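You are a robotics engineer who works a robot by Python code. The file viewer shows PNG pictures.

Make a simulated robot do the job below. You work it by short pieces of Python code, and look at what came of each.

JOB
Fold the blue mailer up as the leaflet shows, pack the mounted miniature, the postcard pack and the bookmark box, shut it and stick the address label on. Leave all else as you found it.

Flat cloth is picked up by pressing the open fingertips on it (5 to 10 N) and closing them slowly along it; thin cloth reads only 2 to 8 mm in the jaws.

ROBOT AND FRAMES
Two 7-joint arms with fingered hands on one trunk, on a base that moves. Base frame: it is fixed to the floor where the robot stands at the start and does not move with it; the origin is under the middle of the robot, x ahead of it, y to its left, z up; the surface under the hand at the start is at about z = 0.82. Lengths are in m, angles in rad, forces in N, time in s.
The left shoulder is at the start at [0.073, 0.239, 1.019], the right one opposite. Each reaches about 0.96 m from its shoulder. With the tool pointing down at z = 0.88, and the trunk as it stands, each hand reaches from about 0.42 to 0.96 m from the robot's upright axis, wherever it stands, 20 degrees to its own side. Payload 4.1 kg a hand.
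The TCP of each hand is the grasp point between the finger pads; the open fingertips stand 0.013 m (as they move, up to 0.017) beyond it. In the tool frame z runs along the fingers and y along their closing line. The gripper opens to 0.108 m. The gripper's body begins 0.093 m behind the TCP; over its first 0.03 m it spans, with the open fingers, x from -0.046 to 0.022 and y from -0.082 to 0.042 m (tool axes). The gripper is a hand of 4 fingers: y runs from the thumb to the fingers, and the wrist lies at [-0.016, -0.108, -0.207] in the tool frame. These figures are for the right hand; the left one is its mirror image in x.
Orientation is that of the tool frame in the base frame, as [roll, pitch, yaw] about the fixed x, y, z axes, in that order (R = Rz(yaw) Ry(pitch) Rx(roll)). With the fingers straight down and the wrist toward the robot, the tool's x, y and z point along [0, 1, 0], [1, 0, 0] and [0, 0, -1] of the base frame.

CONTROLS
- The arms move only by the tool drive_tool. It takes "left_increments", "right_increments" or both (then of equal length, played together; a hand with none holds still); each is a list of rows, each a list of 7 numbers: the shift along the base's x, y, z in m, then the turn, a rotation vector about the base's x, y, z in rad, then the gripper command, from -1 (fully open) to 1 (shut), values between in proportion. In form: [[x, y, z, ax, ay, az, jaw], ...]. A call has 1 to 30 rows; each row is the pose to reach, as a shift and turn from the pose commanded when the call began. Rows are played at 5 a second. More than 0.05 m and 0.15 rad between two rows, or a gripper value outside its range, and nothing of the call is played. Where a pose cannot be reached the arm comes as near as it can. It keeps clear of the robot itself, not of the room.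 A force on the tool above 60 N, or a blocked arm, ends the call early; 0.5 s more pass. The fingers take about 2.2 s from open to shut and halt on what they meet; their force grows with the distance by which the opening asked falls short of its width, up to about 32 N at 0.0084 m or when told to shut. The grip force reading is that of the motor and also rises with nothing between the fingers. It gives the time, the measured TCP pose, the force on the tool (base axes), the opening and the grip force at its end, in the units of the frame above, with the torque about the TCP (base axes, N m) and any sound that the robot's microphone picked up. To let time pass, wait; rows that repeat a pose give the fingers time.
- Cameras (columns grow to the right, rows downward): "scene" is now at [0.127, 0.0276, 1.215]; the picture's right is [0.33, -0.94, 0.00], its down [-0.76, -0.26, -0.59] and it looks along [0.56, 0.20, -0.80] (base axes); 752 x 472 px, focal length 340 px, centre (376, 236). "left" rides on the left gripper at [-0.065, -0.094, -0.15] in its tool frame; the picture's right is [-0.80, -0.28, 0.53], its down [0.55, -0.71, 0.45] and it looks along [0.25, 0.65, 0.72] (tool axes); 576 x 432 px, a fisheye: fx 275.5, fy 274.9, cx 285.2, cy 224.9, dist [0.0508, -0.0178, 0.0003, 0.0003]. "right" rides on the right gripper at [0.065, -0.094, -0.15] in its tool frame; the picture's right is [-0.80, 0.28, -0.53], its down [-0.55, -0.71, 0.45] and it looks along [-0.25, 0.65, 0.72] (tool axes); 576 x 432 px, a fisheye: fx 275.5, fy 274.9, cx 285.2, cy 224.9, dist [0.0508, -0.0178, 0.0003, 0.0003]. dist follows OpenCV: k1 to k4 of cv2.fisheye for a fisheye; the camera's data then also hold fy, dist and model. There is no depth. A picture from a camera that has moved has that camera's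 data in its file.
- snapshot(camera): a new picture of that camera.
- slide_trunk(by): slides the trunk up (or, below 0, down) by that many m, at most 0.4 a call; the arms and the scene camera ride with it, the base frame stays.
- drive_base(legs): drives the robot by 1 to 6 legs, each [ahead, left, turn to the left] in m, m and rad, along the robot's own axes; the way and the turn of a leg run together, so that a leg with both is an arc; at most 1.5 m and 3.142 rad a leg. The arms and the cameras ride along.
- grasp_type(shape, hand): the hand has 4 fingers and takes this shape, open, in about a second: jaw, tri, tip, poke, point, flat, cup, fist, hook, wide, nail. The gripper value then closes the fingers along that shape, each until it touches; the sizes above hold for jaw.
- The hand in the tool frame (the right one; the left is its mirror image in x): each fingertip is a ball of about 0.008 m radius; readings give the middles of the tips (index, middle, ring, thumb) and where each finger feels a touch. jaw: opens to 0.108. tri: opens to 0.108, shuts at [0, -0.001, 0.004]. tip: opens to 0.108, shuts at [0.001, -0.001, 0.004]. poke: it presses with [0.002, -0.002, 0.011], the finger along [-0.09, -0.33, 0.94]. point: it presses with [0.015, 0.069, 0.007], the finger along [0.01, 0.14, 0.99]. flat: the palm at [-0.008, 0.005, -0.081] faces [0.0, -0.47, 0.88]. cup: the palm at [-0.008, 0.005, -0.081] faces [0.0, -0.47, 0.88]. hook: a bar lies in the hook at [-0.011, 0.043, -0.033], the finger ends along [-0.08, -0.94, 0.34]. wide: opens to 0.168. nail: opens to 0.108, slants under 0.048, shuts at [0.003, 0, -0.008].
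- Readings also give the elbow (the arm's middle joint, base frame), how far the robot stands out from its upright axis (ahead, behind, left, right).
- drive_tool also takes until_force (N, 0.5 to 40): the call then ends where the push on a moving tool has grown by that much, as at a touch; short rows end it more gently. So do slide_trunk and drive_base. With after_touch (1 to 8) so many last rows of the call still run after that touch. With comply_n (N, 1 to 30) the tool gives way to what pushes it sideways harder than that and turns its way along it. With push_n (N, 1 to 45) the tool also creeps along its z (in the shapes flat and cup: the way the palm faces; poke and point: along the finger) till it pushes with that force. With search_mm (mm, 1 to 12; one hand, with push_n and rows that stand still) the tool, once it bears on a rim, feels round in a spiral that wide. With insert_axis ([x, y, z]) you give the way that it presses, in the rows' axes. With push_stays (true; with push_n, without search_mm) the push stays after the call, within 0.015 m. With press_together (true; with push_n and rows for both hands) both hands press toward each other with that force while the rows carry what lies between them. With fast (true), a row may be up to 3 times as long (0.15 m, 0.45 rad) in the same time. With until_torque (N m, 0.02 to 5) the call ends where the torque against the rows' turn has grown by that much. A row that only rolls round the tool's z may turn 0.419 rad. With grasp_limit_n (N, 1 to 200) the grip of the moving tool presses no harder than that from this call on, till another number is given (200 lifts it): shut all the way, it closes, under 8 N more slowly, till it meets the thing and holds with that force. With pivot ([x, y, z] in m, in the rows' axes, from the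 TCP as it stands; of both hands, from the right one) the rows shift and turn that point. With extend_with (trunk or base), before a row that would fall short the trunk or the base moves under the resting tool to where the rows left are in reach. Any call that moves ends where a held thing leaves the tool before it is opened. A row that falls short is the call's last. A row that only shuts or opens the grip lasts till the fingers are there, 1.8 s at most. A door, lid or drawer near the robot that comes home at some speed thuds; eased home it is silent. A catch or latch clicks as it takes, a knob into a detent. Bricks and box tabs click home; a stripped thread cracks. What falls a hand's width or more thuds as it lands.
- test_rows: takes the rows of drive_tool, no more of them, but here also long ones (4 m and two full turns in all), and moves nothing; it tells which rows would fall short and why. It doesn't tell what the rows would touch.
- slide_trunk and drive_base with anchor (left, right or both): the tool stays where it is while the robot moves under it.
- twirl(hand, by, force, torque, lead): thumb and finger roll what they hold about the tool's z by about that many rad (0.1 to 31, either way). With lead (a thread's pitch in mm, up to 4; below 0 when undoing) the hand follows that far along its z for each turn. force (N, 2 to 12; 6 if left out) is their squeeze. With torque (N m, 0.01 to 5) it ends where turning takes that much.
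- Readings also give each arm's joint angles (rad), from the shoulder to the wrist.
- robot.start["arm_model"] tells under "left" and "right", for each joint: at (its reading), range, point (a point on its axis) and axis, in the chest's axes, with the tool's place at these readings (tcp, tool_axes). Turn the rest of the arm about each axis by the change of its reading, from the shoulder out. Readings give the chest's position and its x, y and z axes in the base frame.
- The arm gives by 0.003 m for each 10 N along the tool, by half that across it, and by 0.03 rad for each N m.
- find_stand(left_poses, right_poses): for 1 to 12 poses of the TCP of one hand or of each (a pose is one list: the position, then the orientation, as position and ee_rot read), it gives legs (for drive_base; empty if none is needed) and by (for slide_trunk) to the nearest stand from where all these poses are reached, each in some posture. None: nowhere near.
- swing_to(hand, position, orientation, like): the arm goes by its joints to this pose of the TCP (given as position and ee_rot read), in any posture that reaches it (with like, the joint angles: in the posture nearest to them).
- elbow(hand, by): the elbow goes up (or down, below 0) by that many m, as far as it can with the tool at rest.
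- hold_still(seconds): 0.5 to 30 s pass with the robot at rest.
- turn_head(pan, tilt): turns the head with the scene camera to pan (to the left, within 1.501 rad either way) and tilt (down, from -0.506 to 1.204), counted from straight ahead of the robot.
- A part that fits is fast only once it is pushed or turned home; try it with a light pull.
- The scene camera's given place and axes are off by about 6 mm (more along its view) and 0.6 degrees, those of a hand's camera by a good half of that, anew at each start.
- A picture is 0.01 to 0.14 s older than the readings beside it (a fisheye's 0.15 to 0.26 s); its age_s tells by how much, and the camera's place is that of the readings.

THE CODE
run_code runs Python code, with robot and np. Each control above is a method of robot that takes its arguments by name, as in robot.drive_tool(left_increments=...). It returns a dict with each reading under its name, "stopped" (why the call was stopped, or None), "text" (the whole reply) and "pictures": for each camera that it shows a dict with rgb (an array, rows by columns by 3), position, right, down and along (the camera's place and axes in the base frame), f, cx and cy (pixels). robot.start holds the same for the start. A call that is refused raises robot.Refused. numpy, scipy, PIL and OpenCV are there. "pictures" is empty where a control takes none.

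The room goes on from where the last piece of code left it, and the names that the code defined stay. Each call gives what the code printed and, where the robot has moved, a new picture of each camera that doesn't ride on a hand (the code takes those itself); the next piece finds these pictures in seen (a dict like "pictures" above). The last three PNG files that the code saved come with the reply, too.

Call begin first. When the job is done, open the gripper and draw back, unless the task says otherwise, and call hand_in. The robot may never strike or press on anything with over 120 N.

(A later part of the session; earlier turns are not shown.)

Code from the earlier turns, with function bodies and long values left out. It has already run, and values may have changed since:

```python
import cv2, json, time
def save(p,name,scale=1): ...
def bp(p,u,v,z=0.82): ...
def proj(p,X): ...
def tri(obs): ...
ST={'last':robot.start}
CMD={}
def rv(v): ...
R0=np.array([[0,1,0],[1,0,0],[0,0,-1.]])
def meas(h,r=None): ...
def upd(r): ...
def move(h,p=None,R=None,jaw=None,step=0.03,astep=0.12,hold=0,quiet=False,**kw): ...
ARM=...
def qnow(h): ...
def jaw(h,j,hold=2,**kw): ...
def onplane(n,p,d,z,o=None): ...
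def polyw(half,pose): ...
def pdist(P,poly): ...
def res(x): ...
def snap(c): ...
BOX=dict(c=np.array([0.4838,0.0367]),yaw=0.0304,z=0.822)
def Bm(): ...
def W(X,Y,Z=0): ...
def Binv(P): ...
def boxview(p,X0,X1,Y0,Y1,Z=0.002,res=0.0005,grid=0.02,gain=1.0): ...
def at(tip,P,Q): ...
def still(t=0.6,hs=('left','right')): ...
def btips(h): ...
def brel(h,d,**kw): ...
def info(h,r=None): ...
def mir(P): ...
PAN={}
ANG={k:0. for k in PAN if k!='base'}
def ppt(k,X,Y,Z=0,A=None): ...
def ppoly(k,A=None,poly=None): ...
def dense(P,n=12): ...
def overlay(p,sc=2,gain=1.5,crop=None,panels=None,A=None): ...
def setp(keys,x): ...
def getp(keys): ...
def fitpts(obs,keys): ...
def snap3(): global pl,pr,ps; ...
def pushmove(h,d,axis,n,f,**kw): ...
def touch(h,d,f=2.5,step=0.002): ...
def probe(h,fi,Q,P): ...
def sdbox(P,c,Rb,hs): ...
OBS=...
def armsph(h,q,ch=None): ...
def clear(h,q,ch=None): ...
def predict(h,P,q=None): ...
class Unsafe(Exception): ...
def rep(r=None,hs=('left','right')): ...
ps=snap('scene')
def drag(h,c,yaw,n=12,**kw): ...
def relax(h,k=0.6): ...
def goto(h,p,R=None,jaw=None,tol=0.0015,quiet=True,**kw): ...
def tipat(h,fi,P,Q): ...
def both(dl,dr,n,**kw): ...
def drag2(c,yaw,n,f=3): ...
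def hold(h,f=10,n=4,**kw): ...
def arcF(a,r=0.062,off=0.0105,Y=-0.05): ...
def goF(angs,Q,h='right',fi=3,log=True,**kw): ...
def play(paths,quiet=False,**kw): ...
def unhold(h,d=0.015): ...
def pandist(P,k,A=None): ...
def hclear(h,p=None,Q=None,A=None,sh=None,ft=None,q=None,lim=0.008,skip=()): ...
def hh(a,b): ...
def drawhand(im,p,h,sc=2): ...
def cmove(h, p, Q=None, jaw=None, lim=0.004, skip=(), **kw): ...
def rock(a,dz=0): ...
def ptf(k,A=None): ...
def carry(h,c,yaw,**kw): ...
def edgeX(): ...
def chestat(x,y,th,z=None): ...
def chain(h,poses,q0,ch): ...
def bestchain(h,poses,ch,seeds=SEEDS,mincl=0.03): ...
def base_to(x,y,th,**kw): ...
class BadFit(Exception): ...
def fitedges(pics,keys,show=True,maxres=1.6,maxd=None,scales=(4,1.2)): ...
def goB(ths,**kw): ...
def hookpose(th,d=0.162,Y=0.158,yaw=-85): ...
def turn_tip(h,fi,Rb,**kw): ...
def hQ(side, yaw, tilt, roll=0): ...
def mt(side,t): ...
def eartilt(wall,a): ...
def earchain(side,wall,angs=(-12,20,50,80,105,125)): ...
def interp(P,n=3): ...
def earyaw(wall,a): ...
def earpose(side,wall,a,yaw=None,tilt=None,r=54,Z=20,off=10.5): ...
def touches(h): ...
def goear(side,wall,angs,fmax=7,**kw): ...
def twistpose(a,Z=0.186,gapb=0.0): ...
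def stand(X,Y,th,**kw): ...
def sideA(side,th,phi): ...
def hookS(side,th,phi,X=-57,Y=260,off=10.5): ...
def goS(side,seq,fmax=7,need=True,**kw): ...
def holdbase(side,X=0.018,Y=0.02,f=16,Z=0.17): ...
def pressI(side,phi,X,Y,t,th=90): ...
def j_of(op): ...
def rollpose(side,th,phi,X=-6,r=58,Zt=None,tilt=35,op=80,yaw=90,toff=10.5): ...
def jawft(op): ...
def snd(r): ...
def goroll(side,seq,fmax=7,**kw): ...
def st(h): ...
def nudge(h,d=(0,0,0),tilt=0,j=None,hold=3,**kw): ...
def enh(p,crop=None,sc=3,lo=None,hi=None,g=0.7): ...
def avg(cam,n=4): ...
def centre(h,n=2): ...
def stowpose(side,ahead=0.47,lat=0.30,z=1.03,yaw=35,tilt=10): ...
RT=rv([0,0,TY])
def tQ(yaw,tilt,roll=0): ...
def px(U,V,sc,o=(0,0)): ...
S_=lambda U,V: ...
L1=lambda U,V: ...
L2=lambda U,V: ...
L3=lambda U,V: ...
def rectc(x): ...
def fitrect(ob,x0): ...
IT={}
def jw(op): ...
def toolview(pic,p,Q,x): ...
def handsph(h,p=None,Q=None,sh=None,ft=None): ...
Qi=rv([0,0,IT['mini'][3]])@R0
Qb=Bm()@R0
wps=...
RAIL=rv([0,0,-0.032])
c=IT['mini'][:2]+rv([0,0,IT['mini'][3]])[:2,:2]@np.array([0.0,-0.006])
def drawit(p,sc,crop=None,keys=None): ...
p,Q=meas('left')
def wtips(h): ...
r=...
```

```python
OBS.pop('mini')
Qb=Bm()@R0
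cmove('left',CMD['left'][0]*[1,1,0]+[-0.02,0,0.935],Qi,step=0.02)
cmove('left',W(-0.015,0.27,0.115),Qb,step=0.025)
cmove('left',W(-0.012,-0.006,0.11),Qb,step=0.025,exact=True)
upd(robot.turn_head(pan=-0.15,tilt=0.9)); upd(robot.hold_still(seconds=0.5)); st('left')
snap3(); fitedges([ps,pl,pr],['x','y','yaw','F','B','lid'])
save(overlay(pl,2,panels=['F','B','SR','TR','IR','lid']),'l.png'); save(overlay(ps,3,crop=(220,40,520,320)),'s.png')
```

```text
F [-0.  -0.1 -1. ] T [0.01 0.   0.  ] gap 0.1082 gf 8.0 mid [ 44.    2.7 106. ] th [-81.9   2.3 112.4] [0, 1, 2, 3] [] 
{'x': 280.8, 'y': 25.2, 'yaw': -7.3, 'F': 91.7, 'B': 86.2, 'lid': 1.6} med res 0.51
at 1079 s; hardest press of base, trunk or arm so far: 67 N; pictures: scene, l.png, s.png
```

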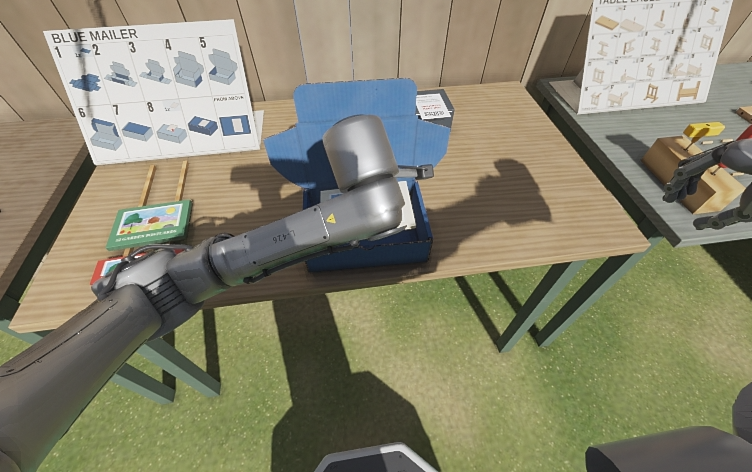

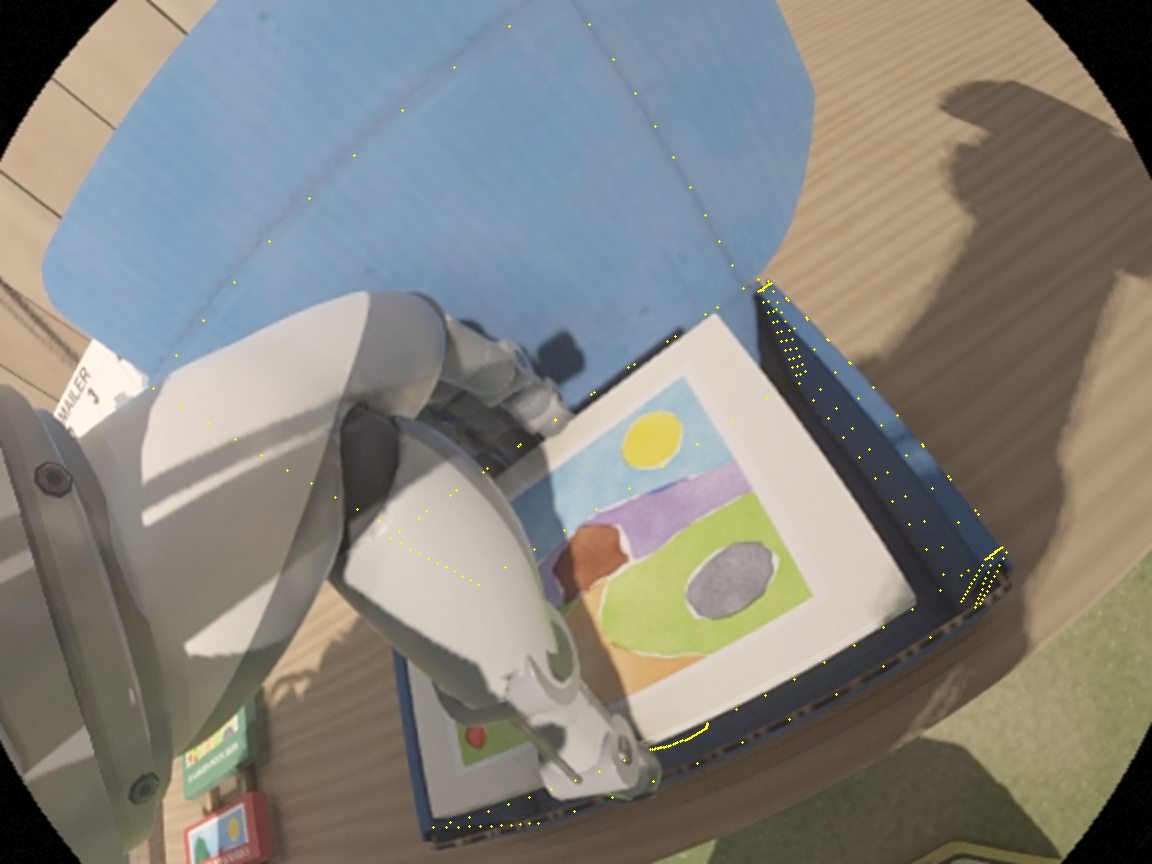

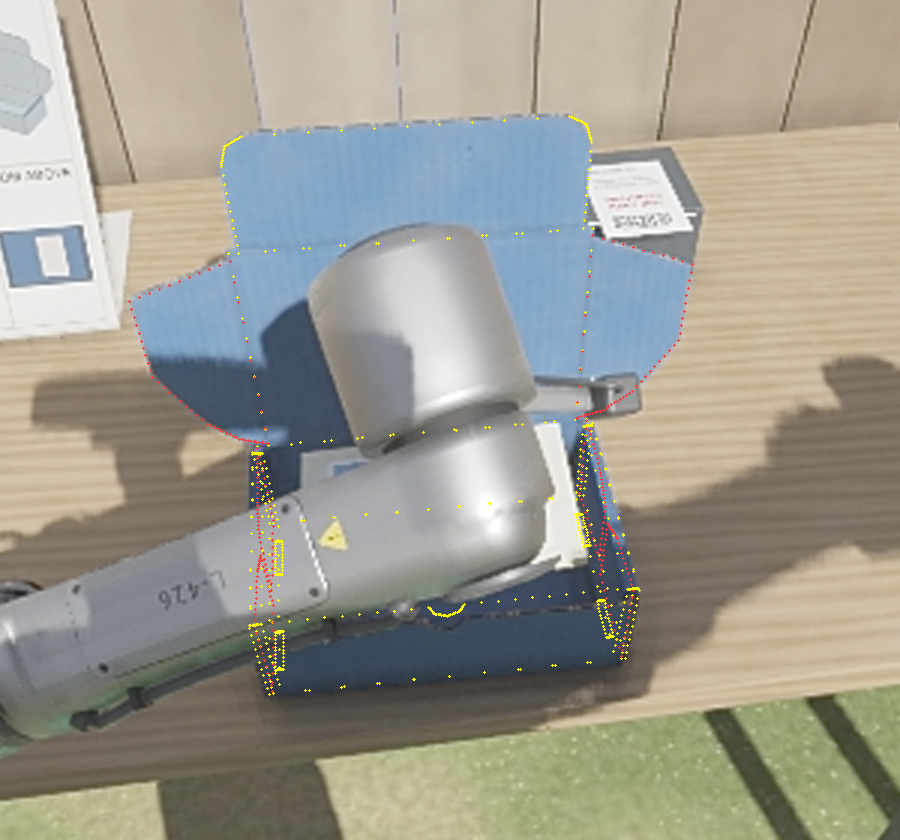

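```python
for U,V in ((1006,589),(900,661),(780,722),(540,820),(445,843)): print(np.round(Binv(bp(pl,*px(U,V,2),0.8205+0.077))*1000,1))
print('scene'); 
for U,V in ((634,603),(560,611),(500,614)): print(np.round(Binv(bp(ps,*px(U,V,3,(220,40)),0.8205+0.077))*1000,1))
print('tri corner',np.round(Binv(tri([(pl,*px(1006,589,2)),(ps,*px(634,603,3,(220,40)))])[0])*1000,1),np.round(Binv(tri([(pl,*px(756,292,2)),(ps,*px(585,426,3,(220,40)))])[0])*1000,1))
print(PAN['F'],ppoly('F').round(4))
```

```text
[ -86.7 -113.8   77. ]
[-86.8 -74.5  77. ]
[-85.1 -33.2  77. ]
[-84.8  62.2  77. ]
[-83.  112.5  77. ]
scene
[ -87.2 -115.6   77. ]
[-87.9 -69.1  77. ]
[-85.7 -32.1  77. ]
tri corner [ -86.6 -115.    76. ] [  62.5 -110.9   88.1]
('base', (-77, 0), (0, 1, 0), [(-77, -118), (-152.5, -118), (-152.5, -11), (-146, -8), (-142.5, 0), (-146, 8), (-152.5, 11), (-152.5, 118), (-77, 118)]) [[ 0.1894 -0.082   0.8215]
 [ 0.1916 -0.0823  0.897 ]
 [ 0.2052  0.0238  0.897 ]
 [ 0.2054  0.0268  0.8905]
 [ 0.2063  0.0348  0.887 ]
 [ 0.2074  0.0427  0.8905]
 [ 0.208   0.0456  0.897 ]
 [ 0.2216  0.1518  0.897 ]
 [ 0.2194  0.152   0.8215]]
at 1079 s; hardest press of base, trunk or arm so far: 67 N; pictures: none, as the robot has not moved
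```

```python
ANG['F']=84.5; BOX['yaw']=np.radians(-7.7); BOX['c']=np.array([0.2800,0.0255]); Qb=Bm()@R0
goto('left',W(0.002,-0.006,0.095),Qb)
for Z in (0.07,0.05,0.035,0.022):
    r=move('left',W(0.002,-0.006,Z),Qb,step=0.005,hold=2,quiet=True,until_force=4); st('left')
    if r['stopped']: break
snap3(); save(pl,'l.png',2); save(overlay(ps,3,crop=(220,40,520,320),panels=['F','lid','dL','dR']),'s.png')
```

```text
F [ 0.3  0.1 -0.6] T [ 0.02 -0.03 -0.02] gap 0.1085 gf 7.6 mid [57.7  1.4 67.3] th [-68.1   0.6  73.7] [0, 1, 2, 3] [] 
F [ 0.1  0.1 -0.6] T [-0.04  0.04  0.  ] gap 0.1085 gf 7.6 mid [58.5  3.8 47. ] th [-67.4   3.   53.4] [0, 1, 2, 3] [] 
F [ 0.3 -0.4 -0.6] T [-0.01 -0.01 -0.02] gap 0.1085 gf 8.0 mid [59.5  1.9 32.3] th [-67.1   2.3  38.4] [0, 1, 2, 3] [] 
F [-0.3 -0.1 -0.9] T [-0.01 -0.04  0.01] gap 0.1084 gf 7.9 mid [58.8  1.9 19.3] th [-67.3   1.6  25.5] [0, 1, 2, 3] []
at 1087 s; hardest press of base, trunk or arm so far: 67 N; pictures: scene, l.png, s.png
```

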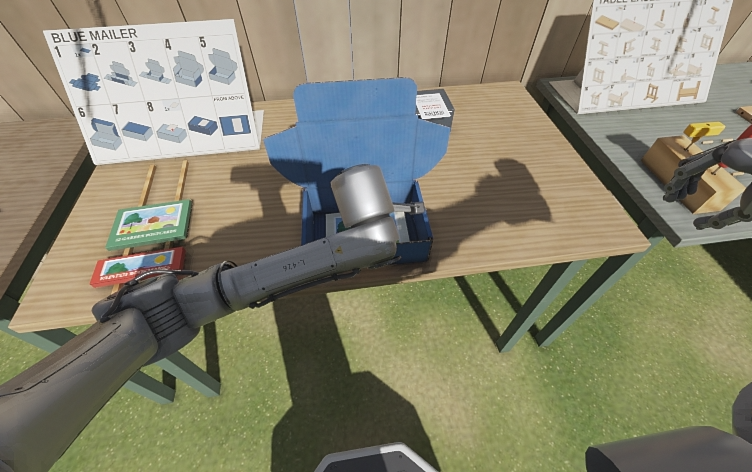

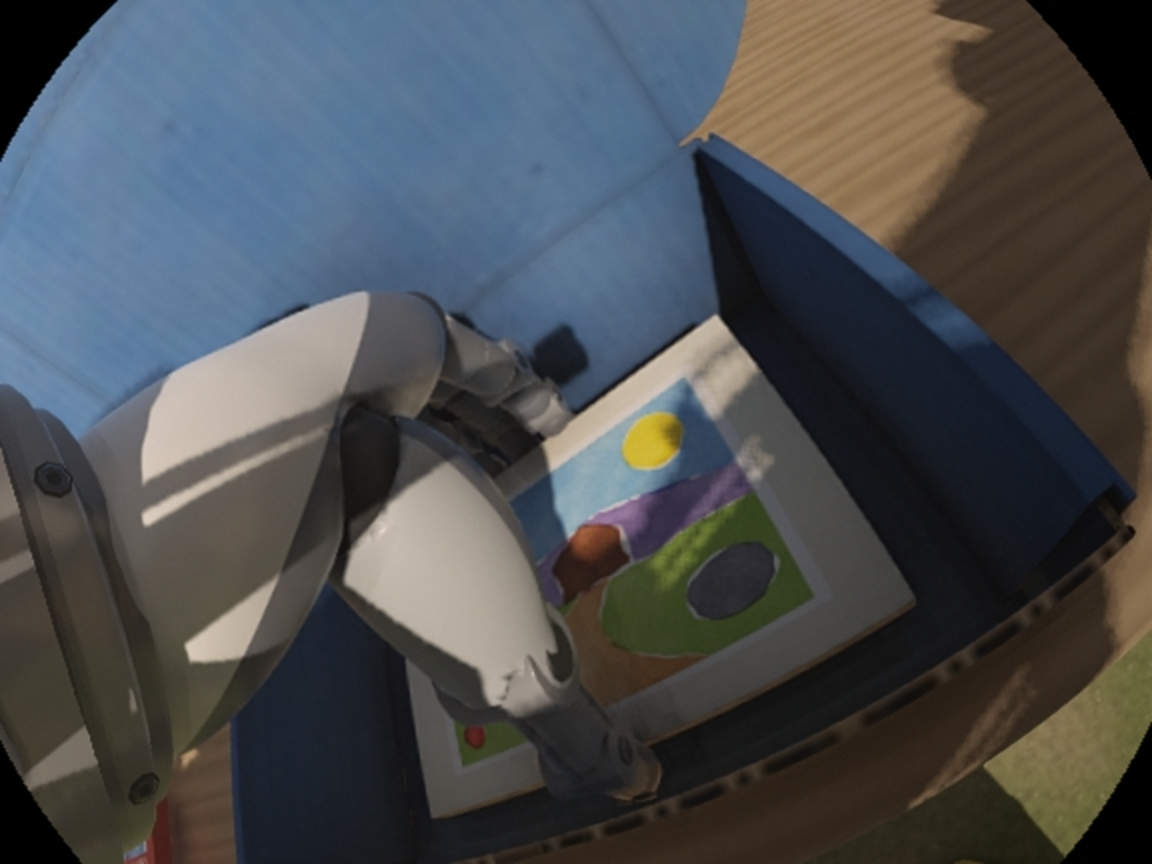

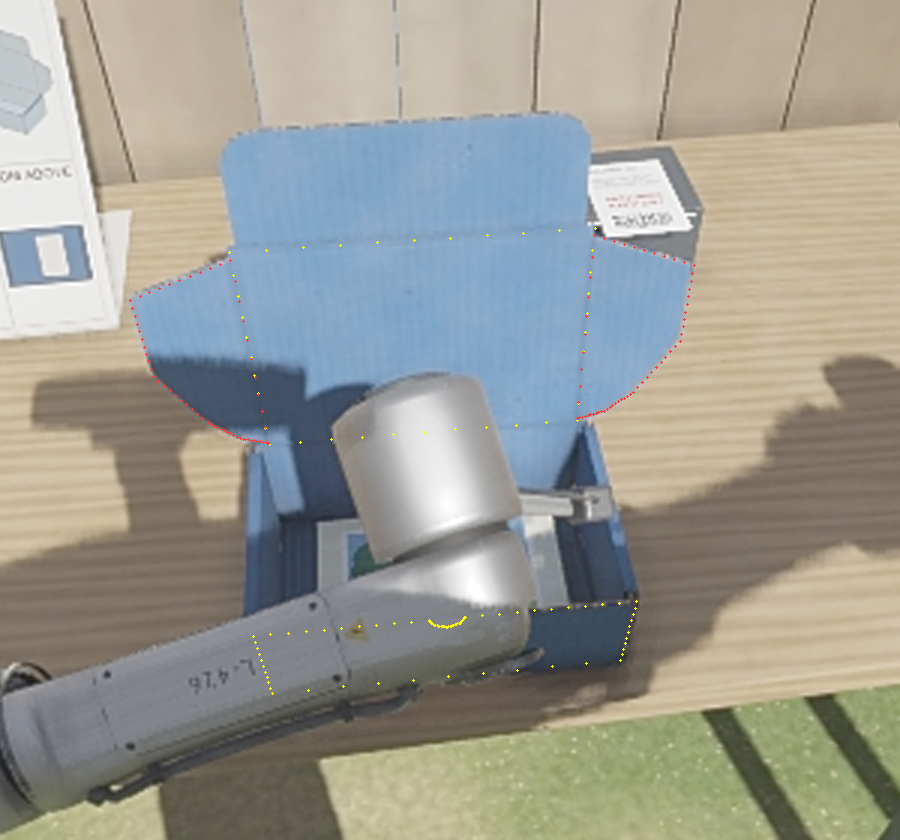

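```python
r=touch('left',[0,0,-0.014],2.0,step=0.002); print(r['stopped']); st('left')
move('left',CMD['left'][0]+[0,0,0.001],hold=1,quiet=True)
r=jaw('left',jw(117),hold=5); st('left')
a=snap('left')
r=move('left',CMD['left'][0]+[0,0,0.012],step=0.004,hold=2,quiet=True); st('left')
save(a,'l0.png',1.5); save(snap('left'),'l.png',1.5)
```

```text
stopped in row 6 (left hand): the force on the tool changed by as much as was asked; the commanded pose now lies on the row's line, as far along as the tool got
F [-0.4 -0.2 -0.8] T [ 0.02 -0.02  0.  ] gap 0.1076 gf 8.0 mid [57.7  4.4 10. ] th [-69.3   2.9  16. ] [0, 1, 2, 3] [] stopped in row 6 (left hand): the force on the tool changed by as much as was asked; the commanded pose now lies on the row's line, as far along as the tool got
F [-0.3 -0.  -0.8] T [-0.01  0.11 -0.01] gap 0.1199 gf 2.4 mid [63.4  4.8 12.2] th [-65.3   2.4  18.9] [1, 3] [] 
F [-0.3  0.3 -0.2] T [0.01 0.03 0.  ] gap 0.1169 gf 0.0 mid [65.1  4.8 26.6] th [-63.9   2.5  28.7] [1] []
at 1093 s; hardest press of base, trunk or arm so far: 67 N; pictures: scene, l0.png, l.png
```

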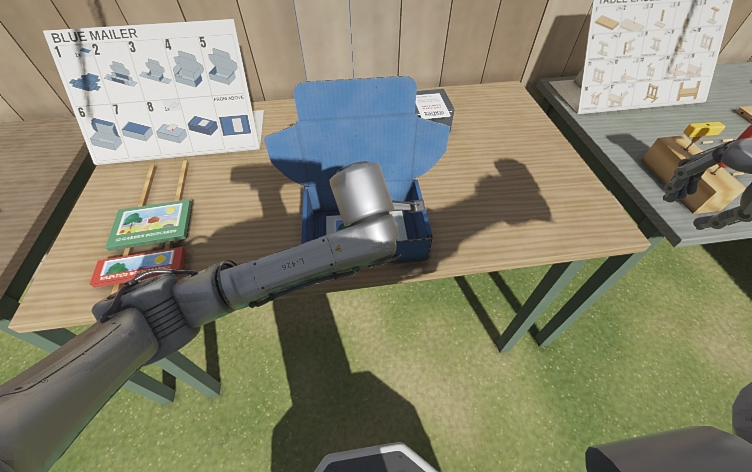

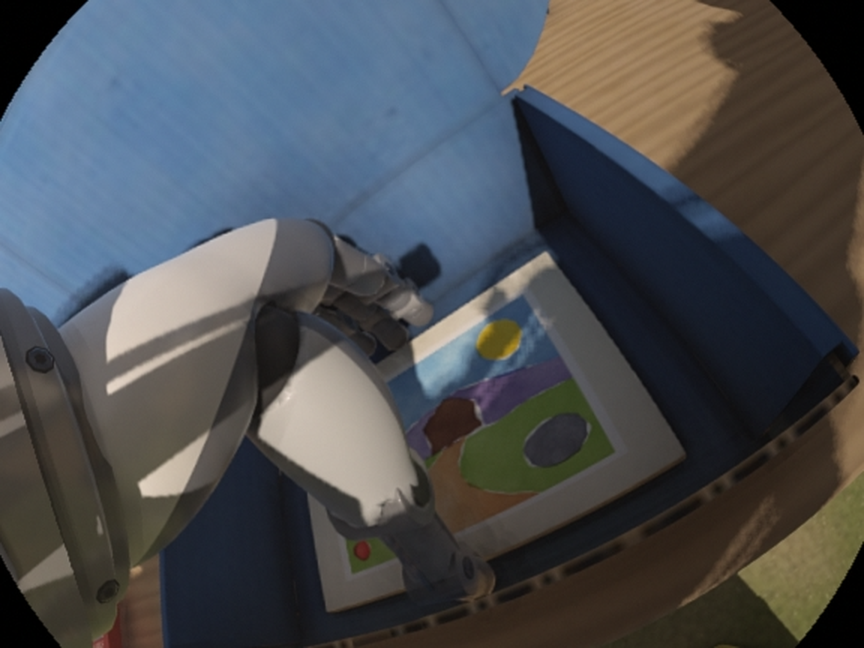

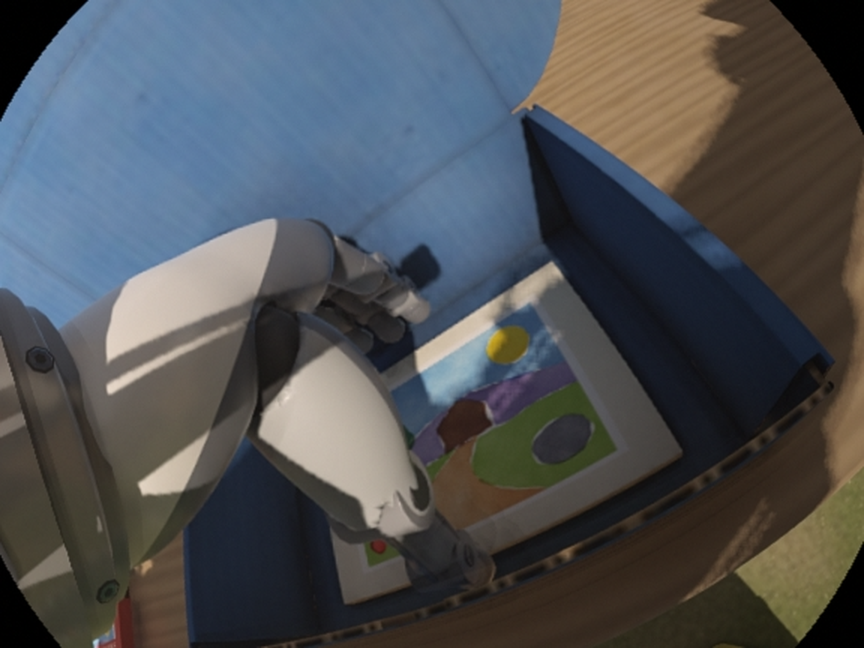

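```python
jaw('left',jw(96),hold=3); st('left')
move('left',W(-0.004,-0.006,0.11),step=0.015,quiet=True)
cmove('left',W(-0.03,0.27,0.115),Qb)
IT['post'][0]-=0.003; Qi=rv([0,0,IT['post'][3]])@R0
c=IT['post'][:2]+rv([0,0,IT['post'][3]])[:2,:2]@np.array([0.002,-0.008])
cmove('left',np.r_[c,0.91],Qi,jw(120)); cmove('left',np.r_[c,0.872],Qi,exact=True)
upd(robot.turn_head(pan=0.15,tilt=0.8)); upd(robot.hold_still(seconds=0.5))
snap3(); save(drawit(pl,2,keys=['post','book']),'l.png'); save(drawit(ps,3,(160,110,560,340),keys=['post','book']),'s.png')
print(wtips('left'),rectc(IT['post']).round(4))
fitedges([ps,pr],['x','y','yaw','B'])
```

```text
F [-0.1  0.  -0. ] T [0.02 0.02 0.  ] gap 0.0972 gf 0.2 mid [55.2  4.1 24.2] th [-53.2   0.3  24.8] [] [] 
[[0.4789 0.4518 0.8729]
 [0.4808 0.4701 0.8714]
 [0.4824 0.4884 0.8756]
 [0.3455 0.4734 0.8741]] [[0.4616 0.3946 0.8457]
 [0.3553 0.3981 0.8457]
 [0.3603 0.5475 0.8457]
 [0.4666 0.5439 0.8457]]
{'x': 285.7, 'y': 25.0, 'yaw': -7.7, 'B': 85.8} med res 0.45
at 1105 s; hardest press of base, trunk or arm so far: 67 N; pictures: scene, l.png, s.png
```

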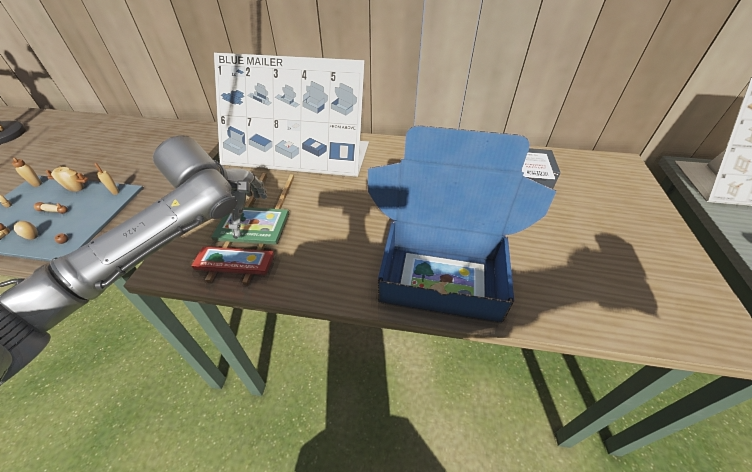

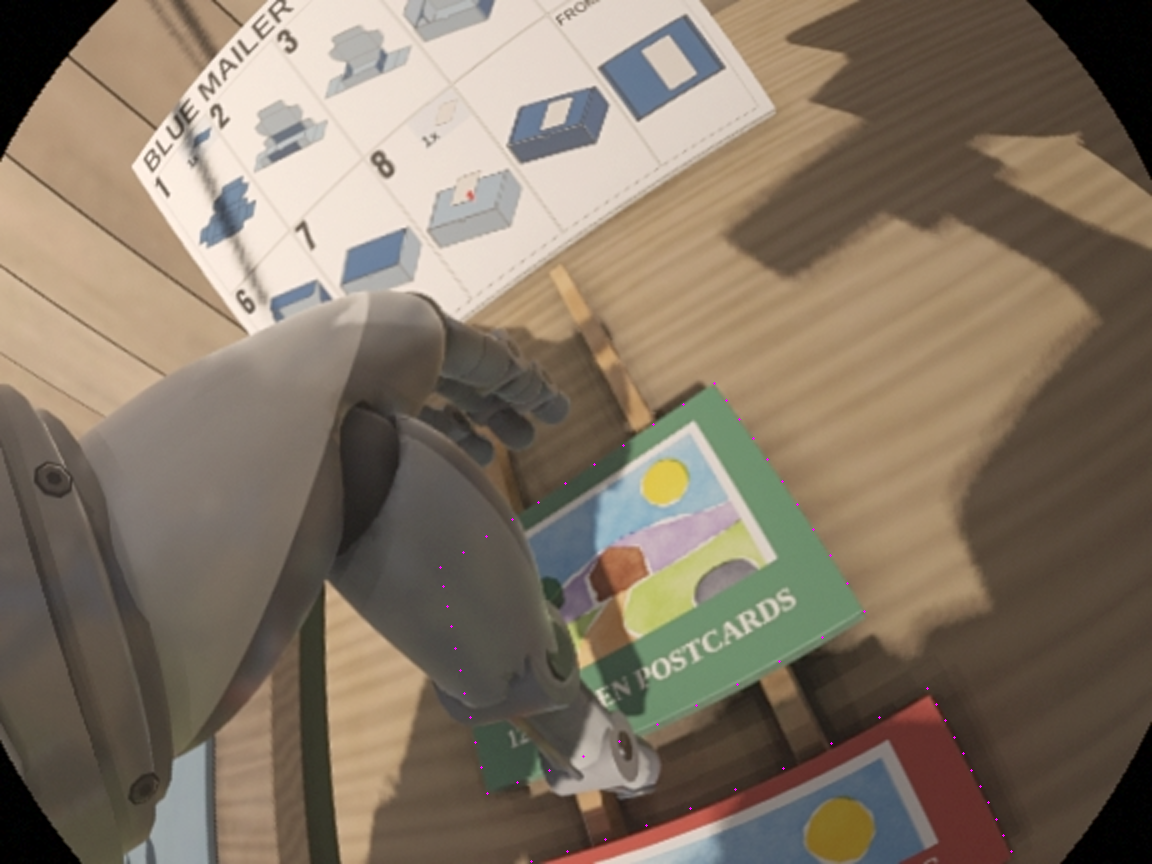

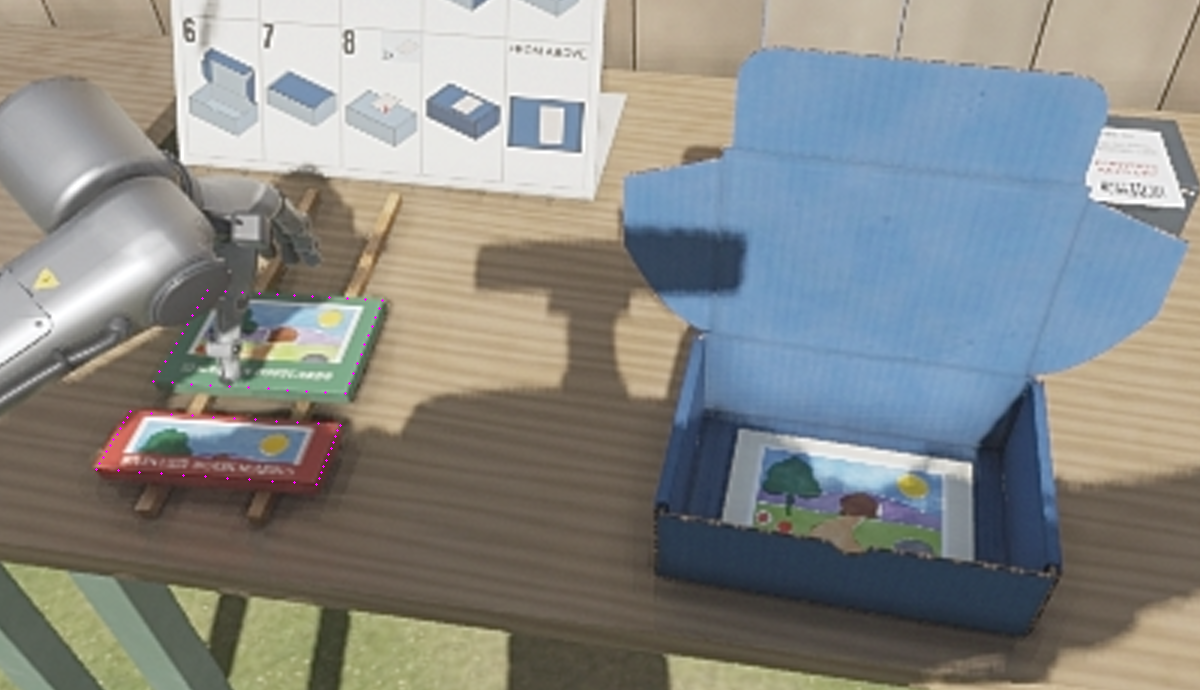

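```python
for U,V in ((740,428),(973,462)): print('mini',np.round(Binv(bp(ps,*px(U,V,3,(160,110)),0.8205+0.0095))*1000,1))
for U,V in ((706,414),(975,449)): print('B foot',np.round(Binv(bp(ps,*px(U,V,3,(160,110)),0.8205+0.0025))*1000,1))
for U,V in ((656,579),(1030,636)): print('F foot',np.round(Binv(bp(ps,*px(U,V,3,(160,110)),0.8205))*1000,1))
for U,V in ((658,508),(1060,572)): print('F top',np.round(Binv(bp(ps,*px(U,V,3,(160,110)),0.8205+0.0765))*1000,1))
a=avg('scene',4); save(enh(a,(370,215,525,330),8,hi=200),'s.png')
```

```text
mini [53.6 82.3  9.5]
mini [ 52.5 -88.5   9.5]
B foot [ 69.1 110.2   2.5]
B foot [ 71.7 -92.    2.5]
F foot [-82.4 121.1   0. ]
F foot [ -79.6 -122.7    0. ]
F top [-80.3 120.4  76.5]
F top [ -82.  -119.9   76.5]
at 1105 s; hardest press of base, trunk or arm so far: 67 N; pictures: s.png
```

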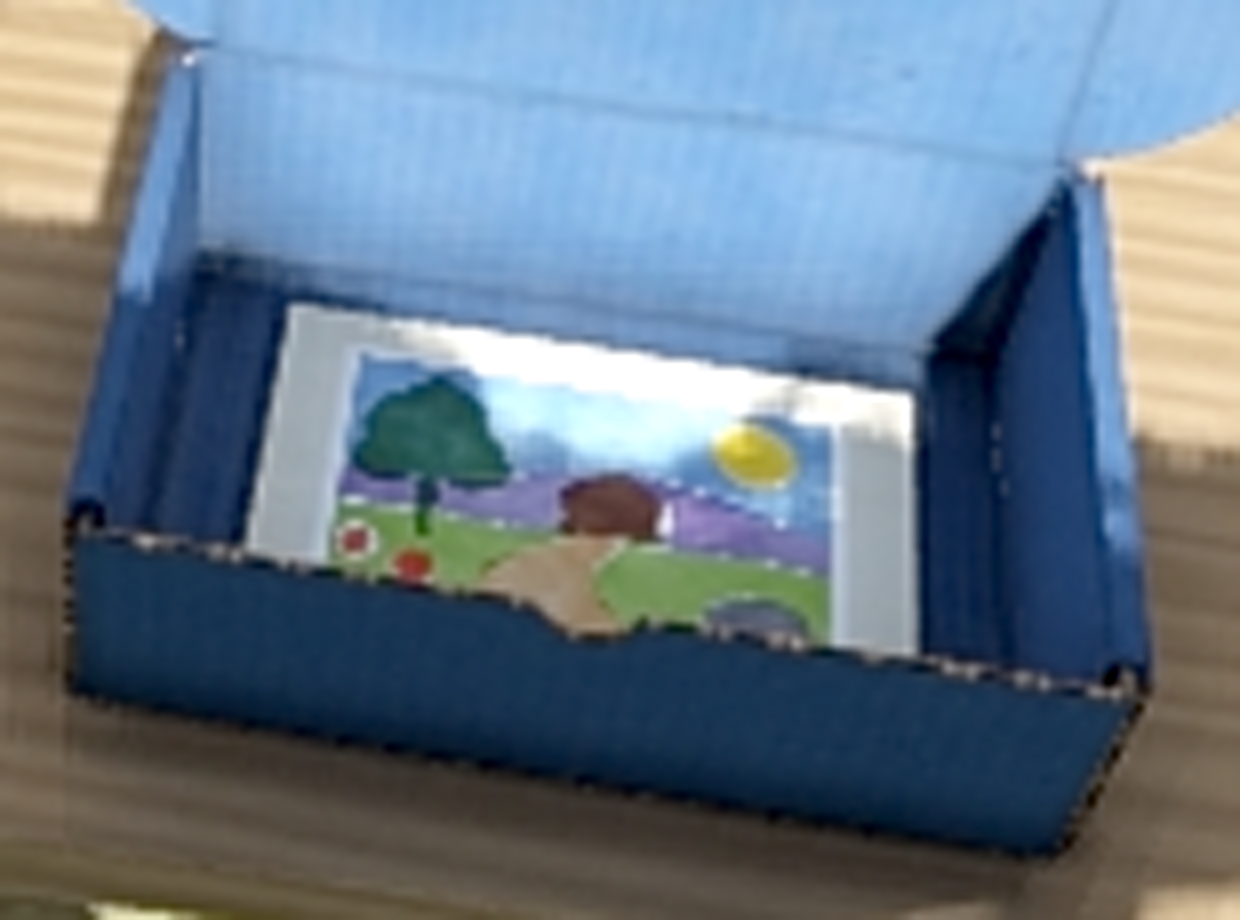

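```python
r=touch('left',[0,0,0.8420-CMD['left'][0][2]],3,step=0.004); print(r['stopped'],meas('left')[0],touches('left'))
if not r['stopped']:
    r=jaw('left',jw(85),hold=6,grasp_limit_n=10); st('left'); print(wtips('left'),r.get('left_touch'))
    if len(touches('left'))>=3:
        move('left',CMD['left'][0]+[0,0,0.025],step=0.006,hold=3,quiet=True); st('left'); print(ST['last']['left_fingertips'],ST['last'].get('left_touch'))
snap3(); save(pl,'l.png',1.5); save(drawit(ps,3,(160,110,560,340),keys=['book']),'s.png')
```

```text
None [0.4114 0.4613 0.8413] []
F [-0.1  0.   0.7] T [-0.    0.02  0.01] gap 0.1053 gf 9.9 mid [124.2 465.6  17.3] th [  4.1 452.1  21. ] [0, 1, 2, 3] [] 
[[0.4719 0.4514 0.8394]
 [0.4714 0.4696 0.8378]
 [0.4714 0.4888 0.8434]
 [0.3505 0.4724 0.8415]] [[-0.0089, 0.0541, -0.0009], [0.01, 0.054, 0.0053], [0.0279, 0.0539, 0.0], [0.0068, -0.0537, -0.0009]]
F [-0.4  0.3 -1.1] T [-0.01  0.01 -0.05] gap 0.1074 gf 10.1 mid [123.7 466.1  42. ] th [  3.5 452.9  45.5] [0, 1, 2, 3] [] 
[[-0.0086, 0.0612, 0.0036], [0.0095, 0.06, 0.0052], [0.0277, 0.0603, -0.0001], [0.0079, -0.0609, 0.0017]] [[-0.0091, 0.0542, -0.0003], [0.0099, 0.0543, 0.0044], [0.0284, 0.0541, -0.0006], [0.0063, -0.0531, 0.0009]]
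at 1112 s; hardest press of base, trunk or arm so far: 67 N; pictures: scene, l.png, s.png
```

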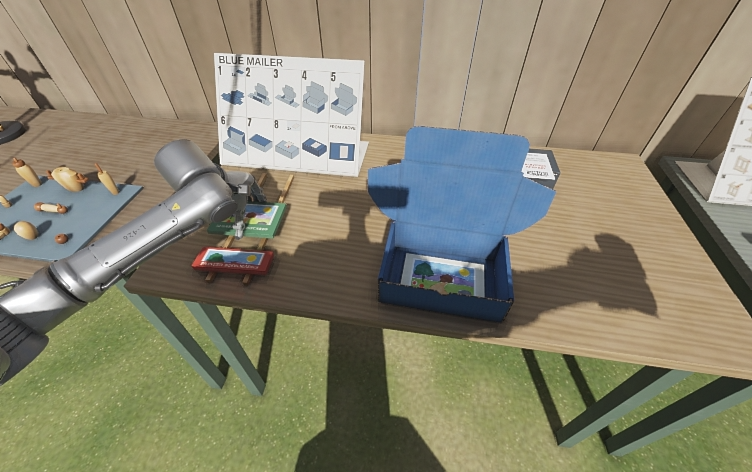

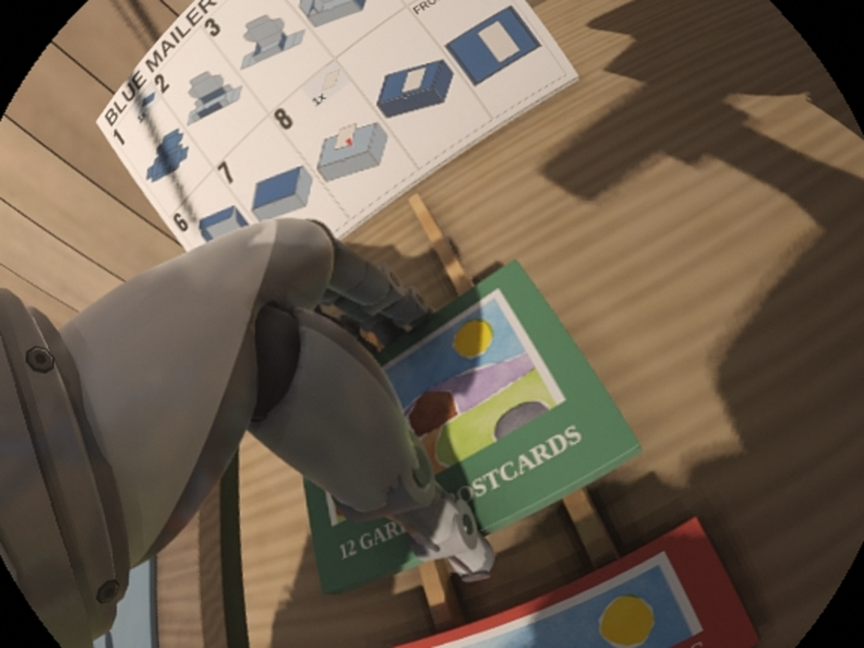

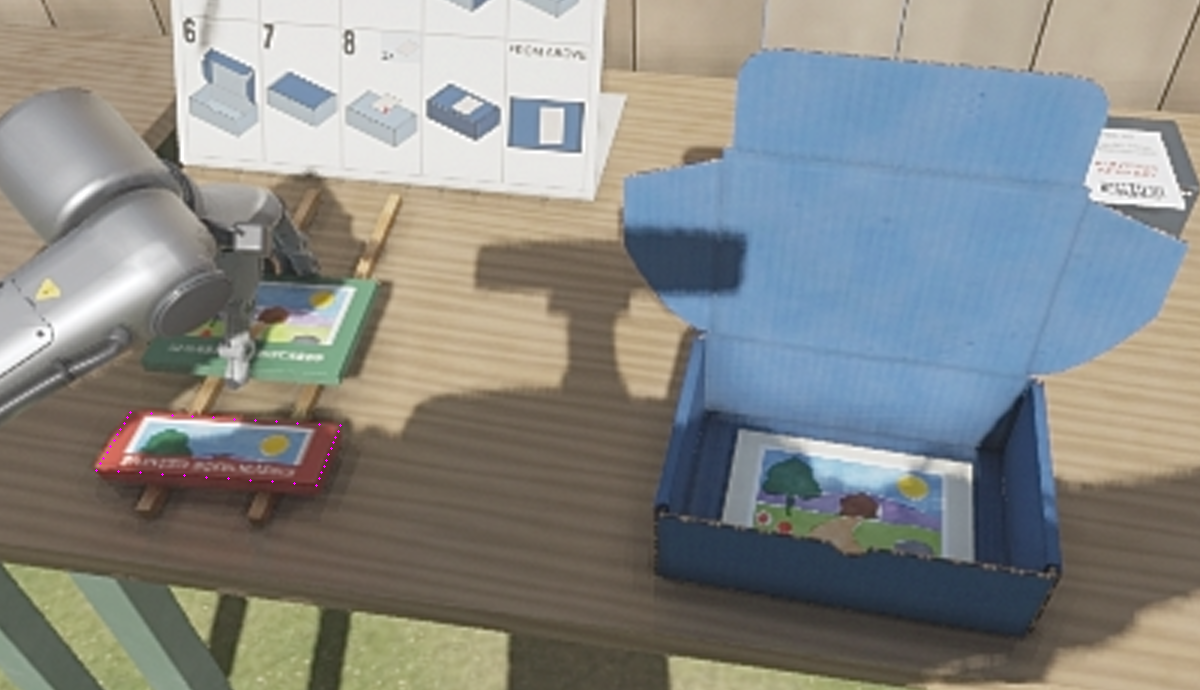

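```python
OBS.pop('post'); BOX['c']=np.array([0.2835,0.025]); Qb=Bm()@R0
cmove('left',CMD['left'][0]*[1,1,0]+[-0.01,0,0.94],Qi,step=0.02)
cmove('left',W(-0.02,0.27,0.118),Qb,step=0.025)
cmove('left',W(-0.012,-0.010,0.115),Qb,step=0.025)
goto('left',W(-0.002,-0.010,0.098),Qb); st('left')
for Z in (0.06,0.03):
    r=move('left',W(-0.002,-0.010,Z),Qb,step=0.005,hold=1,quiet=True,until_force=3); st('left')
    if r['stopped']: break
if not r['stopped']:
    r=touch('left',[0,0,-0.018],2.0,step=0.002); st('left')
save(snap('left'),'l.png',2)
```

```text
F [-0.2 -0.2 -1. ] T [-0.05  0.    0.  ] gap 0.1071 gf 10.1 mid [58.7  2.3 95.4] th [-60.9  -1.2  96.7] [0, 1, 2, 3] [] 
F [-0.8 -1.  -1. ] T [ 0.03 -0.03 -0.02] gap 0.1074 gf 10.1 mid [57.9  1.5 54.7] th [-62.1  -1.4  56.3] [0, 1, 2, 3] [] 
F [-0.6  0.1 -0.2] T [0.   0.   0.01] gap 0.1073 gf 10.0 mid [58.   3.2 24.5] th [-62.4  -0.5  27.1] [0, 1, 2, 3] [] 
F [-0.1  0.2  2.1] T [0.02 0.09 0.  ] gap 0.1066 gf 10.0 mid [59.2  3.4 19.2] th [-62.4  -0.7  21.6] [0, 1, 2, 3] [] stopped in row 6 (left hand): the force on the tool changed by as much as was asked; the commanded pose now lies on the row's line, as far along as the tool got
at 1128 s; hardest press of base, trunk or arm so far: 67 N; pictures: scene, l.png
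```

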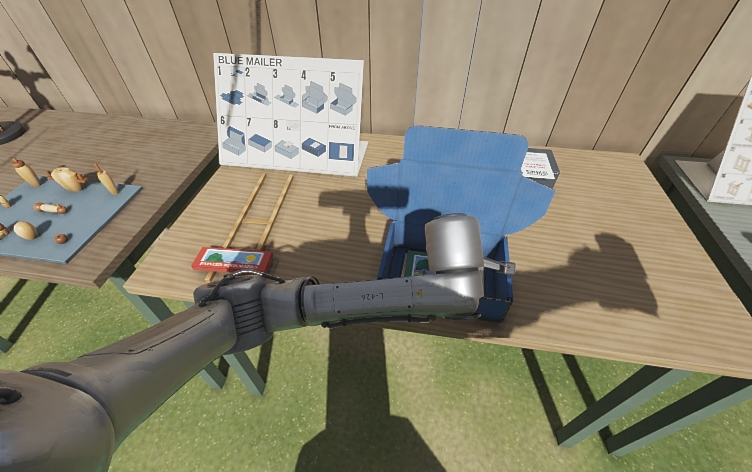

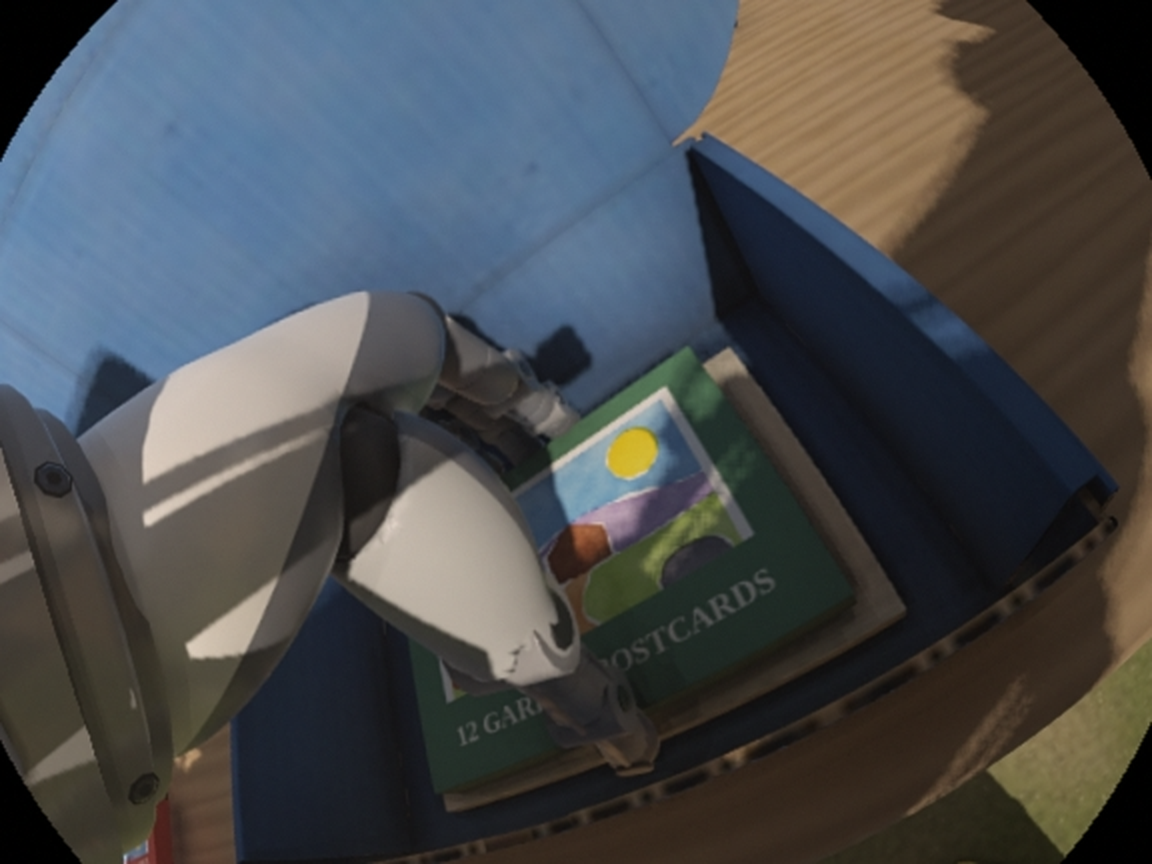

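```python
move('left',CMD['left'][0]+[0,0,0.0008],hold=1,quiet=True)
jaw('left',jw(113),hold=5); st('left')
move('left',CMD['left'][0]+[0,0,0.02],step=0.004,hold=2,quiet=True); st('left')
jaw('left',jw(90),hold=3)
move('left',W(-0.004,-0.008,0.11),step=0.015,quiet=True)
cmove('left',W(-0.03,0.27,0.115),Qb,jw(76))
Qi=rv([0,0,IT['book'][3]])@R0
c=IT['book'][:2]+rv([0,0,IT['book'][3]])[:2,:2]@np.array([-0.001,-0.008])
cmove('left',np.r_[c,0.91],Qi); cmove('left',np.r_[c,0.868],Qi,exact=True)
print(wtips('left'),rectc(IT['book']).round(4))
r=touch('left',[0,0,0.8425-CMD['left'][0][2]],3,step=0.004); print(r['stopped'],meas('left')[0],touches('left'))
if not r['stopped']:
    r=jaw('left',jw(35),hold=7,grasp_limit_n=9); st('left'); print(wtips('left'),r.get('left_touch'))
    if len(touches('left'))>=3:
        move('left',CMD['left'][0]+[0,0,0.025],step=0.006,hold=3,quiet=True); st('left'); print(ST['last']['left_fingertips'],ST['last'].get('left_touch'))
snap3(); save(pl,'l.png',1.5); save(enh(ps,(160,110,560,340),3,lo=0,hi=255,g=0.8),'s.png')
```

```text
F [0.1 0.  0.1] T [ 0.05  0.01 -0.01] gap 0.1119 gf 0.0 mid [63.2  2.3 21.8] th [-64.8  -0.5  24.5] [] [] 
F [ 0.1  0.3 -0.3] T [-0.02 -0.02  0.  ] gap 0.1142 gf 0.1 mid [62.8  5.  41.2] th [-64.8   1.2  41.3] [] [] 
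[[0.3447 0.4573 0.8625]
 [0.3453 0.4759 0.8628]
 [0.3472 0.4928 0.8666]
 [0.2537 0.4743 0.8632]] [[0.3254 0.3944 0.8439]
 [0.2703 0.3962 0.8439]
 [0.2753 0.556  0.8439]
 [0.3305 0.5543 0.8439]]
None [0.3016 0.4673 0.8421] []
F [-0.1  0.   0.2] T [ 0.03 -0.05 -0.01] gap 0.0502 gf 8.8 mid [-10.7 454.4  17.2] th [-77.1 439.6  18.8] [0, 1, 2, 3] [] 
[[0.3324 0.4579 0.8384]
 [0.334  0.4767 0.8377]
 [0.3336 0.4941 0.8417]
 [0.2663 0.4709 0.8393]] [[-0.0081, 0.026, 0.0047], [0.01, 0.0262, 0.0037], [0.0262, 0.0265, -0.0004], [0.0032, -0.0286, 0.0033]]
F [-0.2 -0.1 -0.4] T [-0.03  0.04  0.  ] gap 0.0501 gf 9.2 mid [-10.6 453.8  40.5] th [-76.9 439.   42.1] [0, 1, 2, 3] [] 
[[-0.009, 0.0311, 0.0045], [0.0105, 0.0325, 0.0041], [0.0279, 0.0316, 0.0], [0.0027, -0.035, 0.0025]] [[-0.0084, 0.0262, 0.0042], [0.01, 0.0256, 0.0043], [0.0276, 0.0258, -0.0005], [0.0025, -0.0294, 0.0037]]
at 1149 s; hardest press of base, trunk or arm so far: 67 N; pictures: scene, l.png, s.png
```

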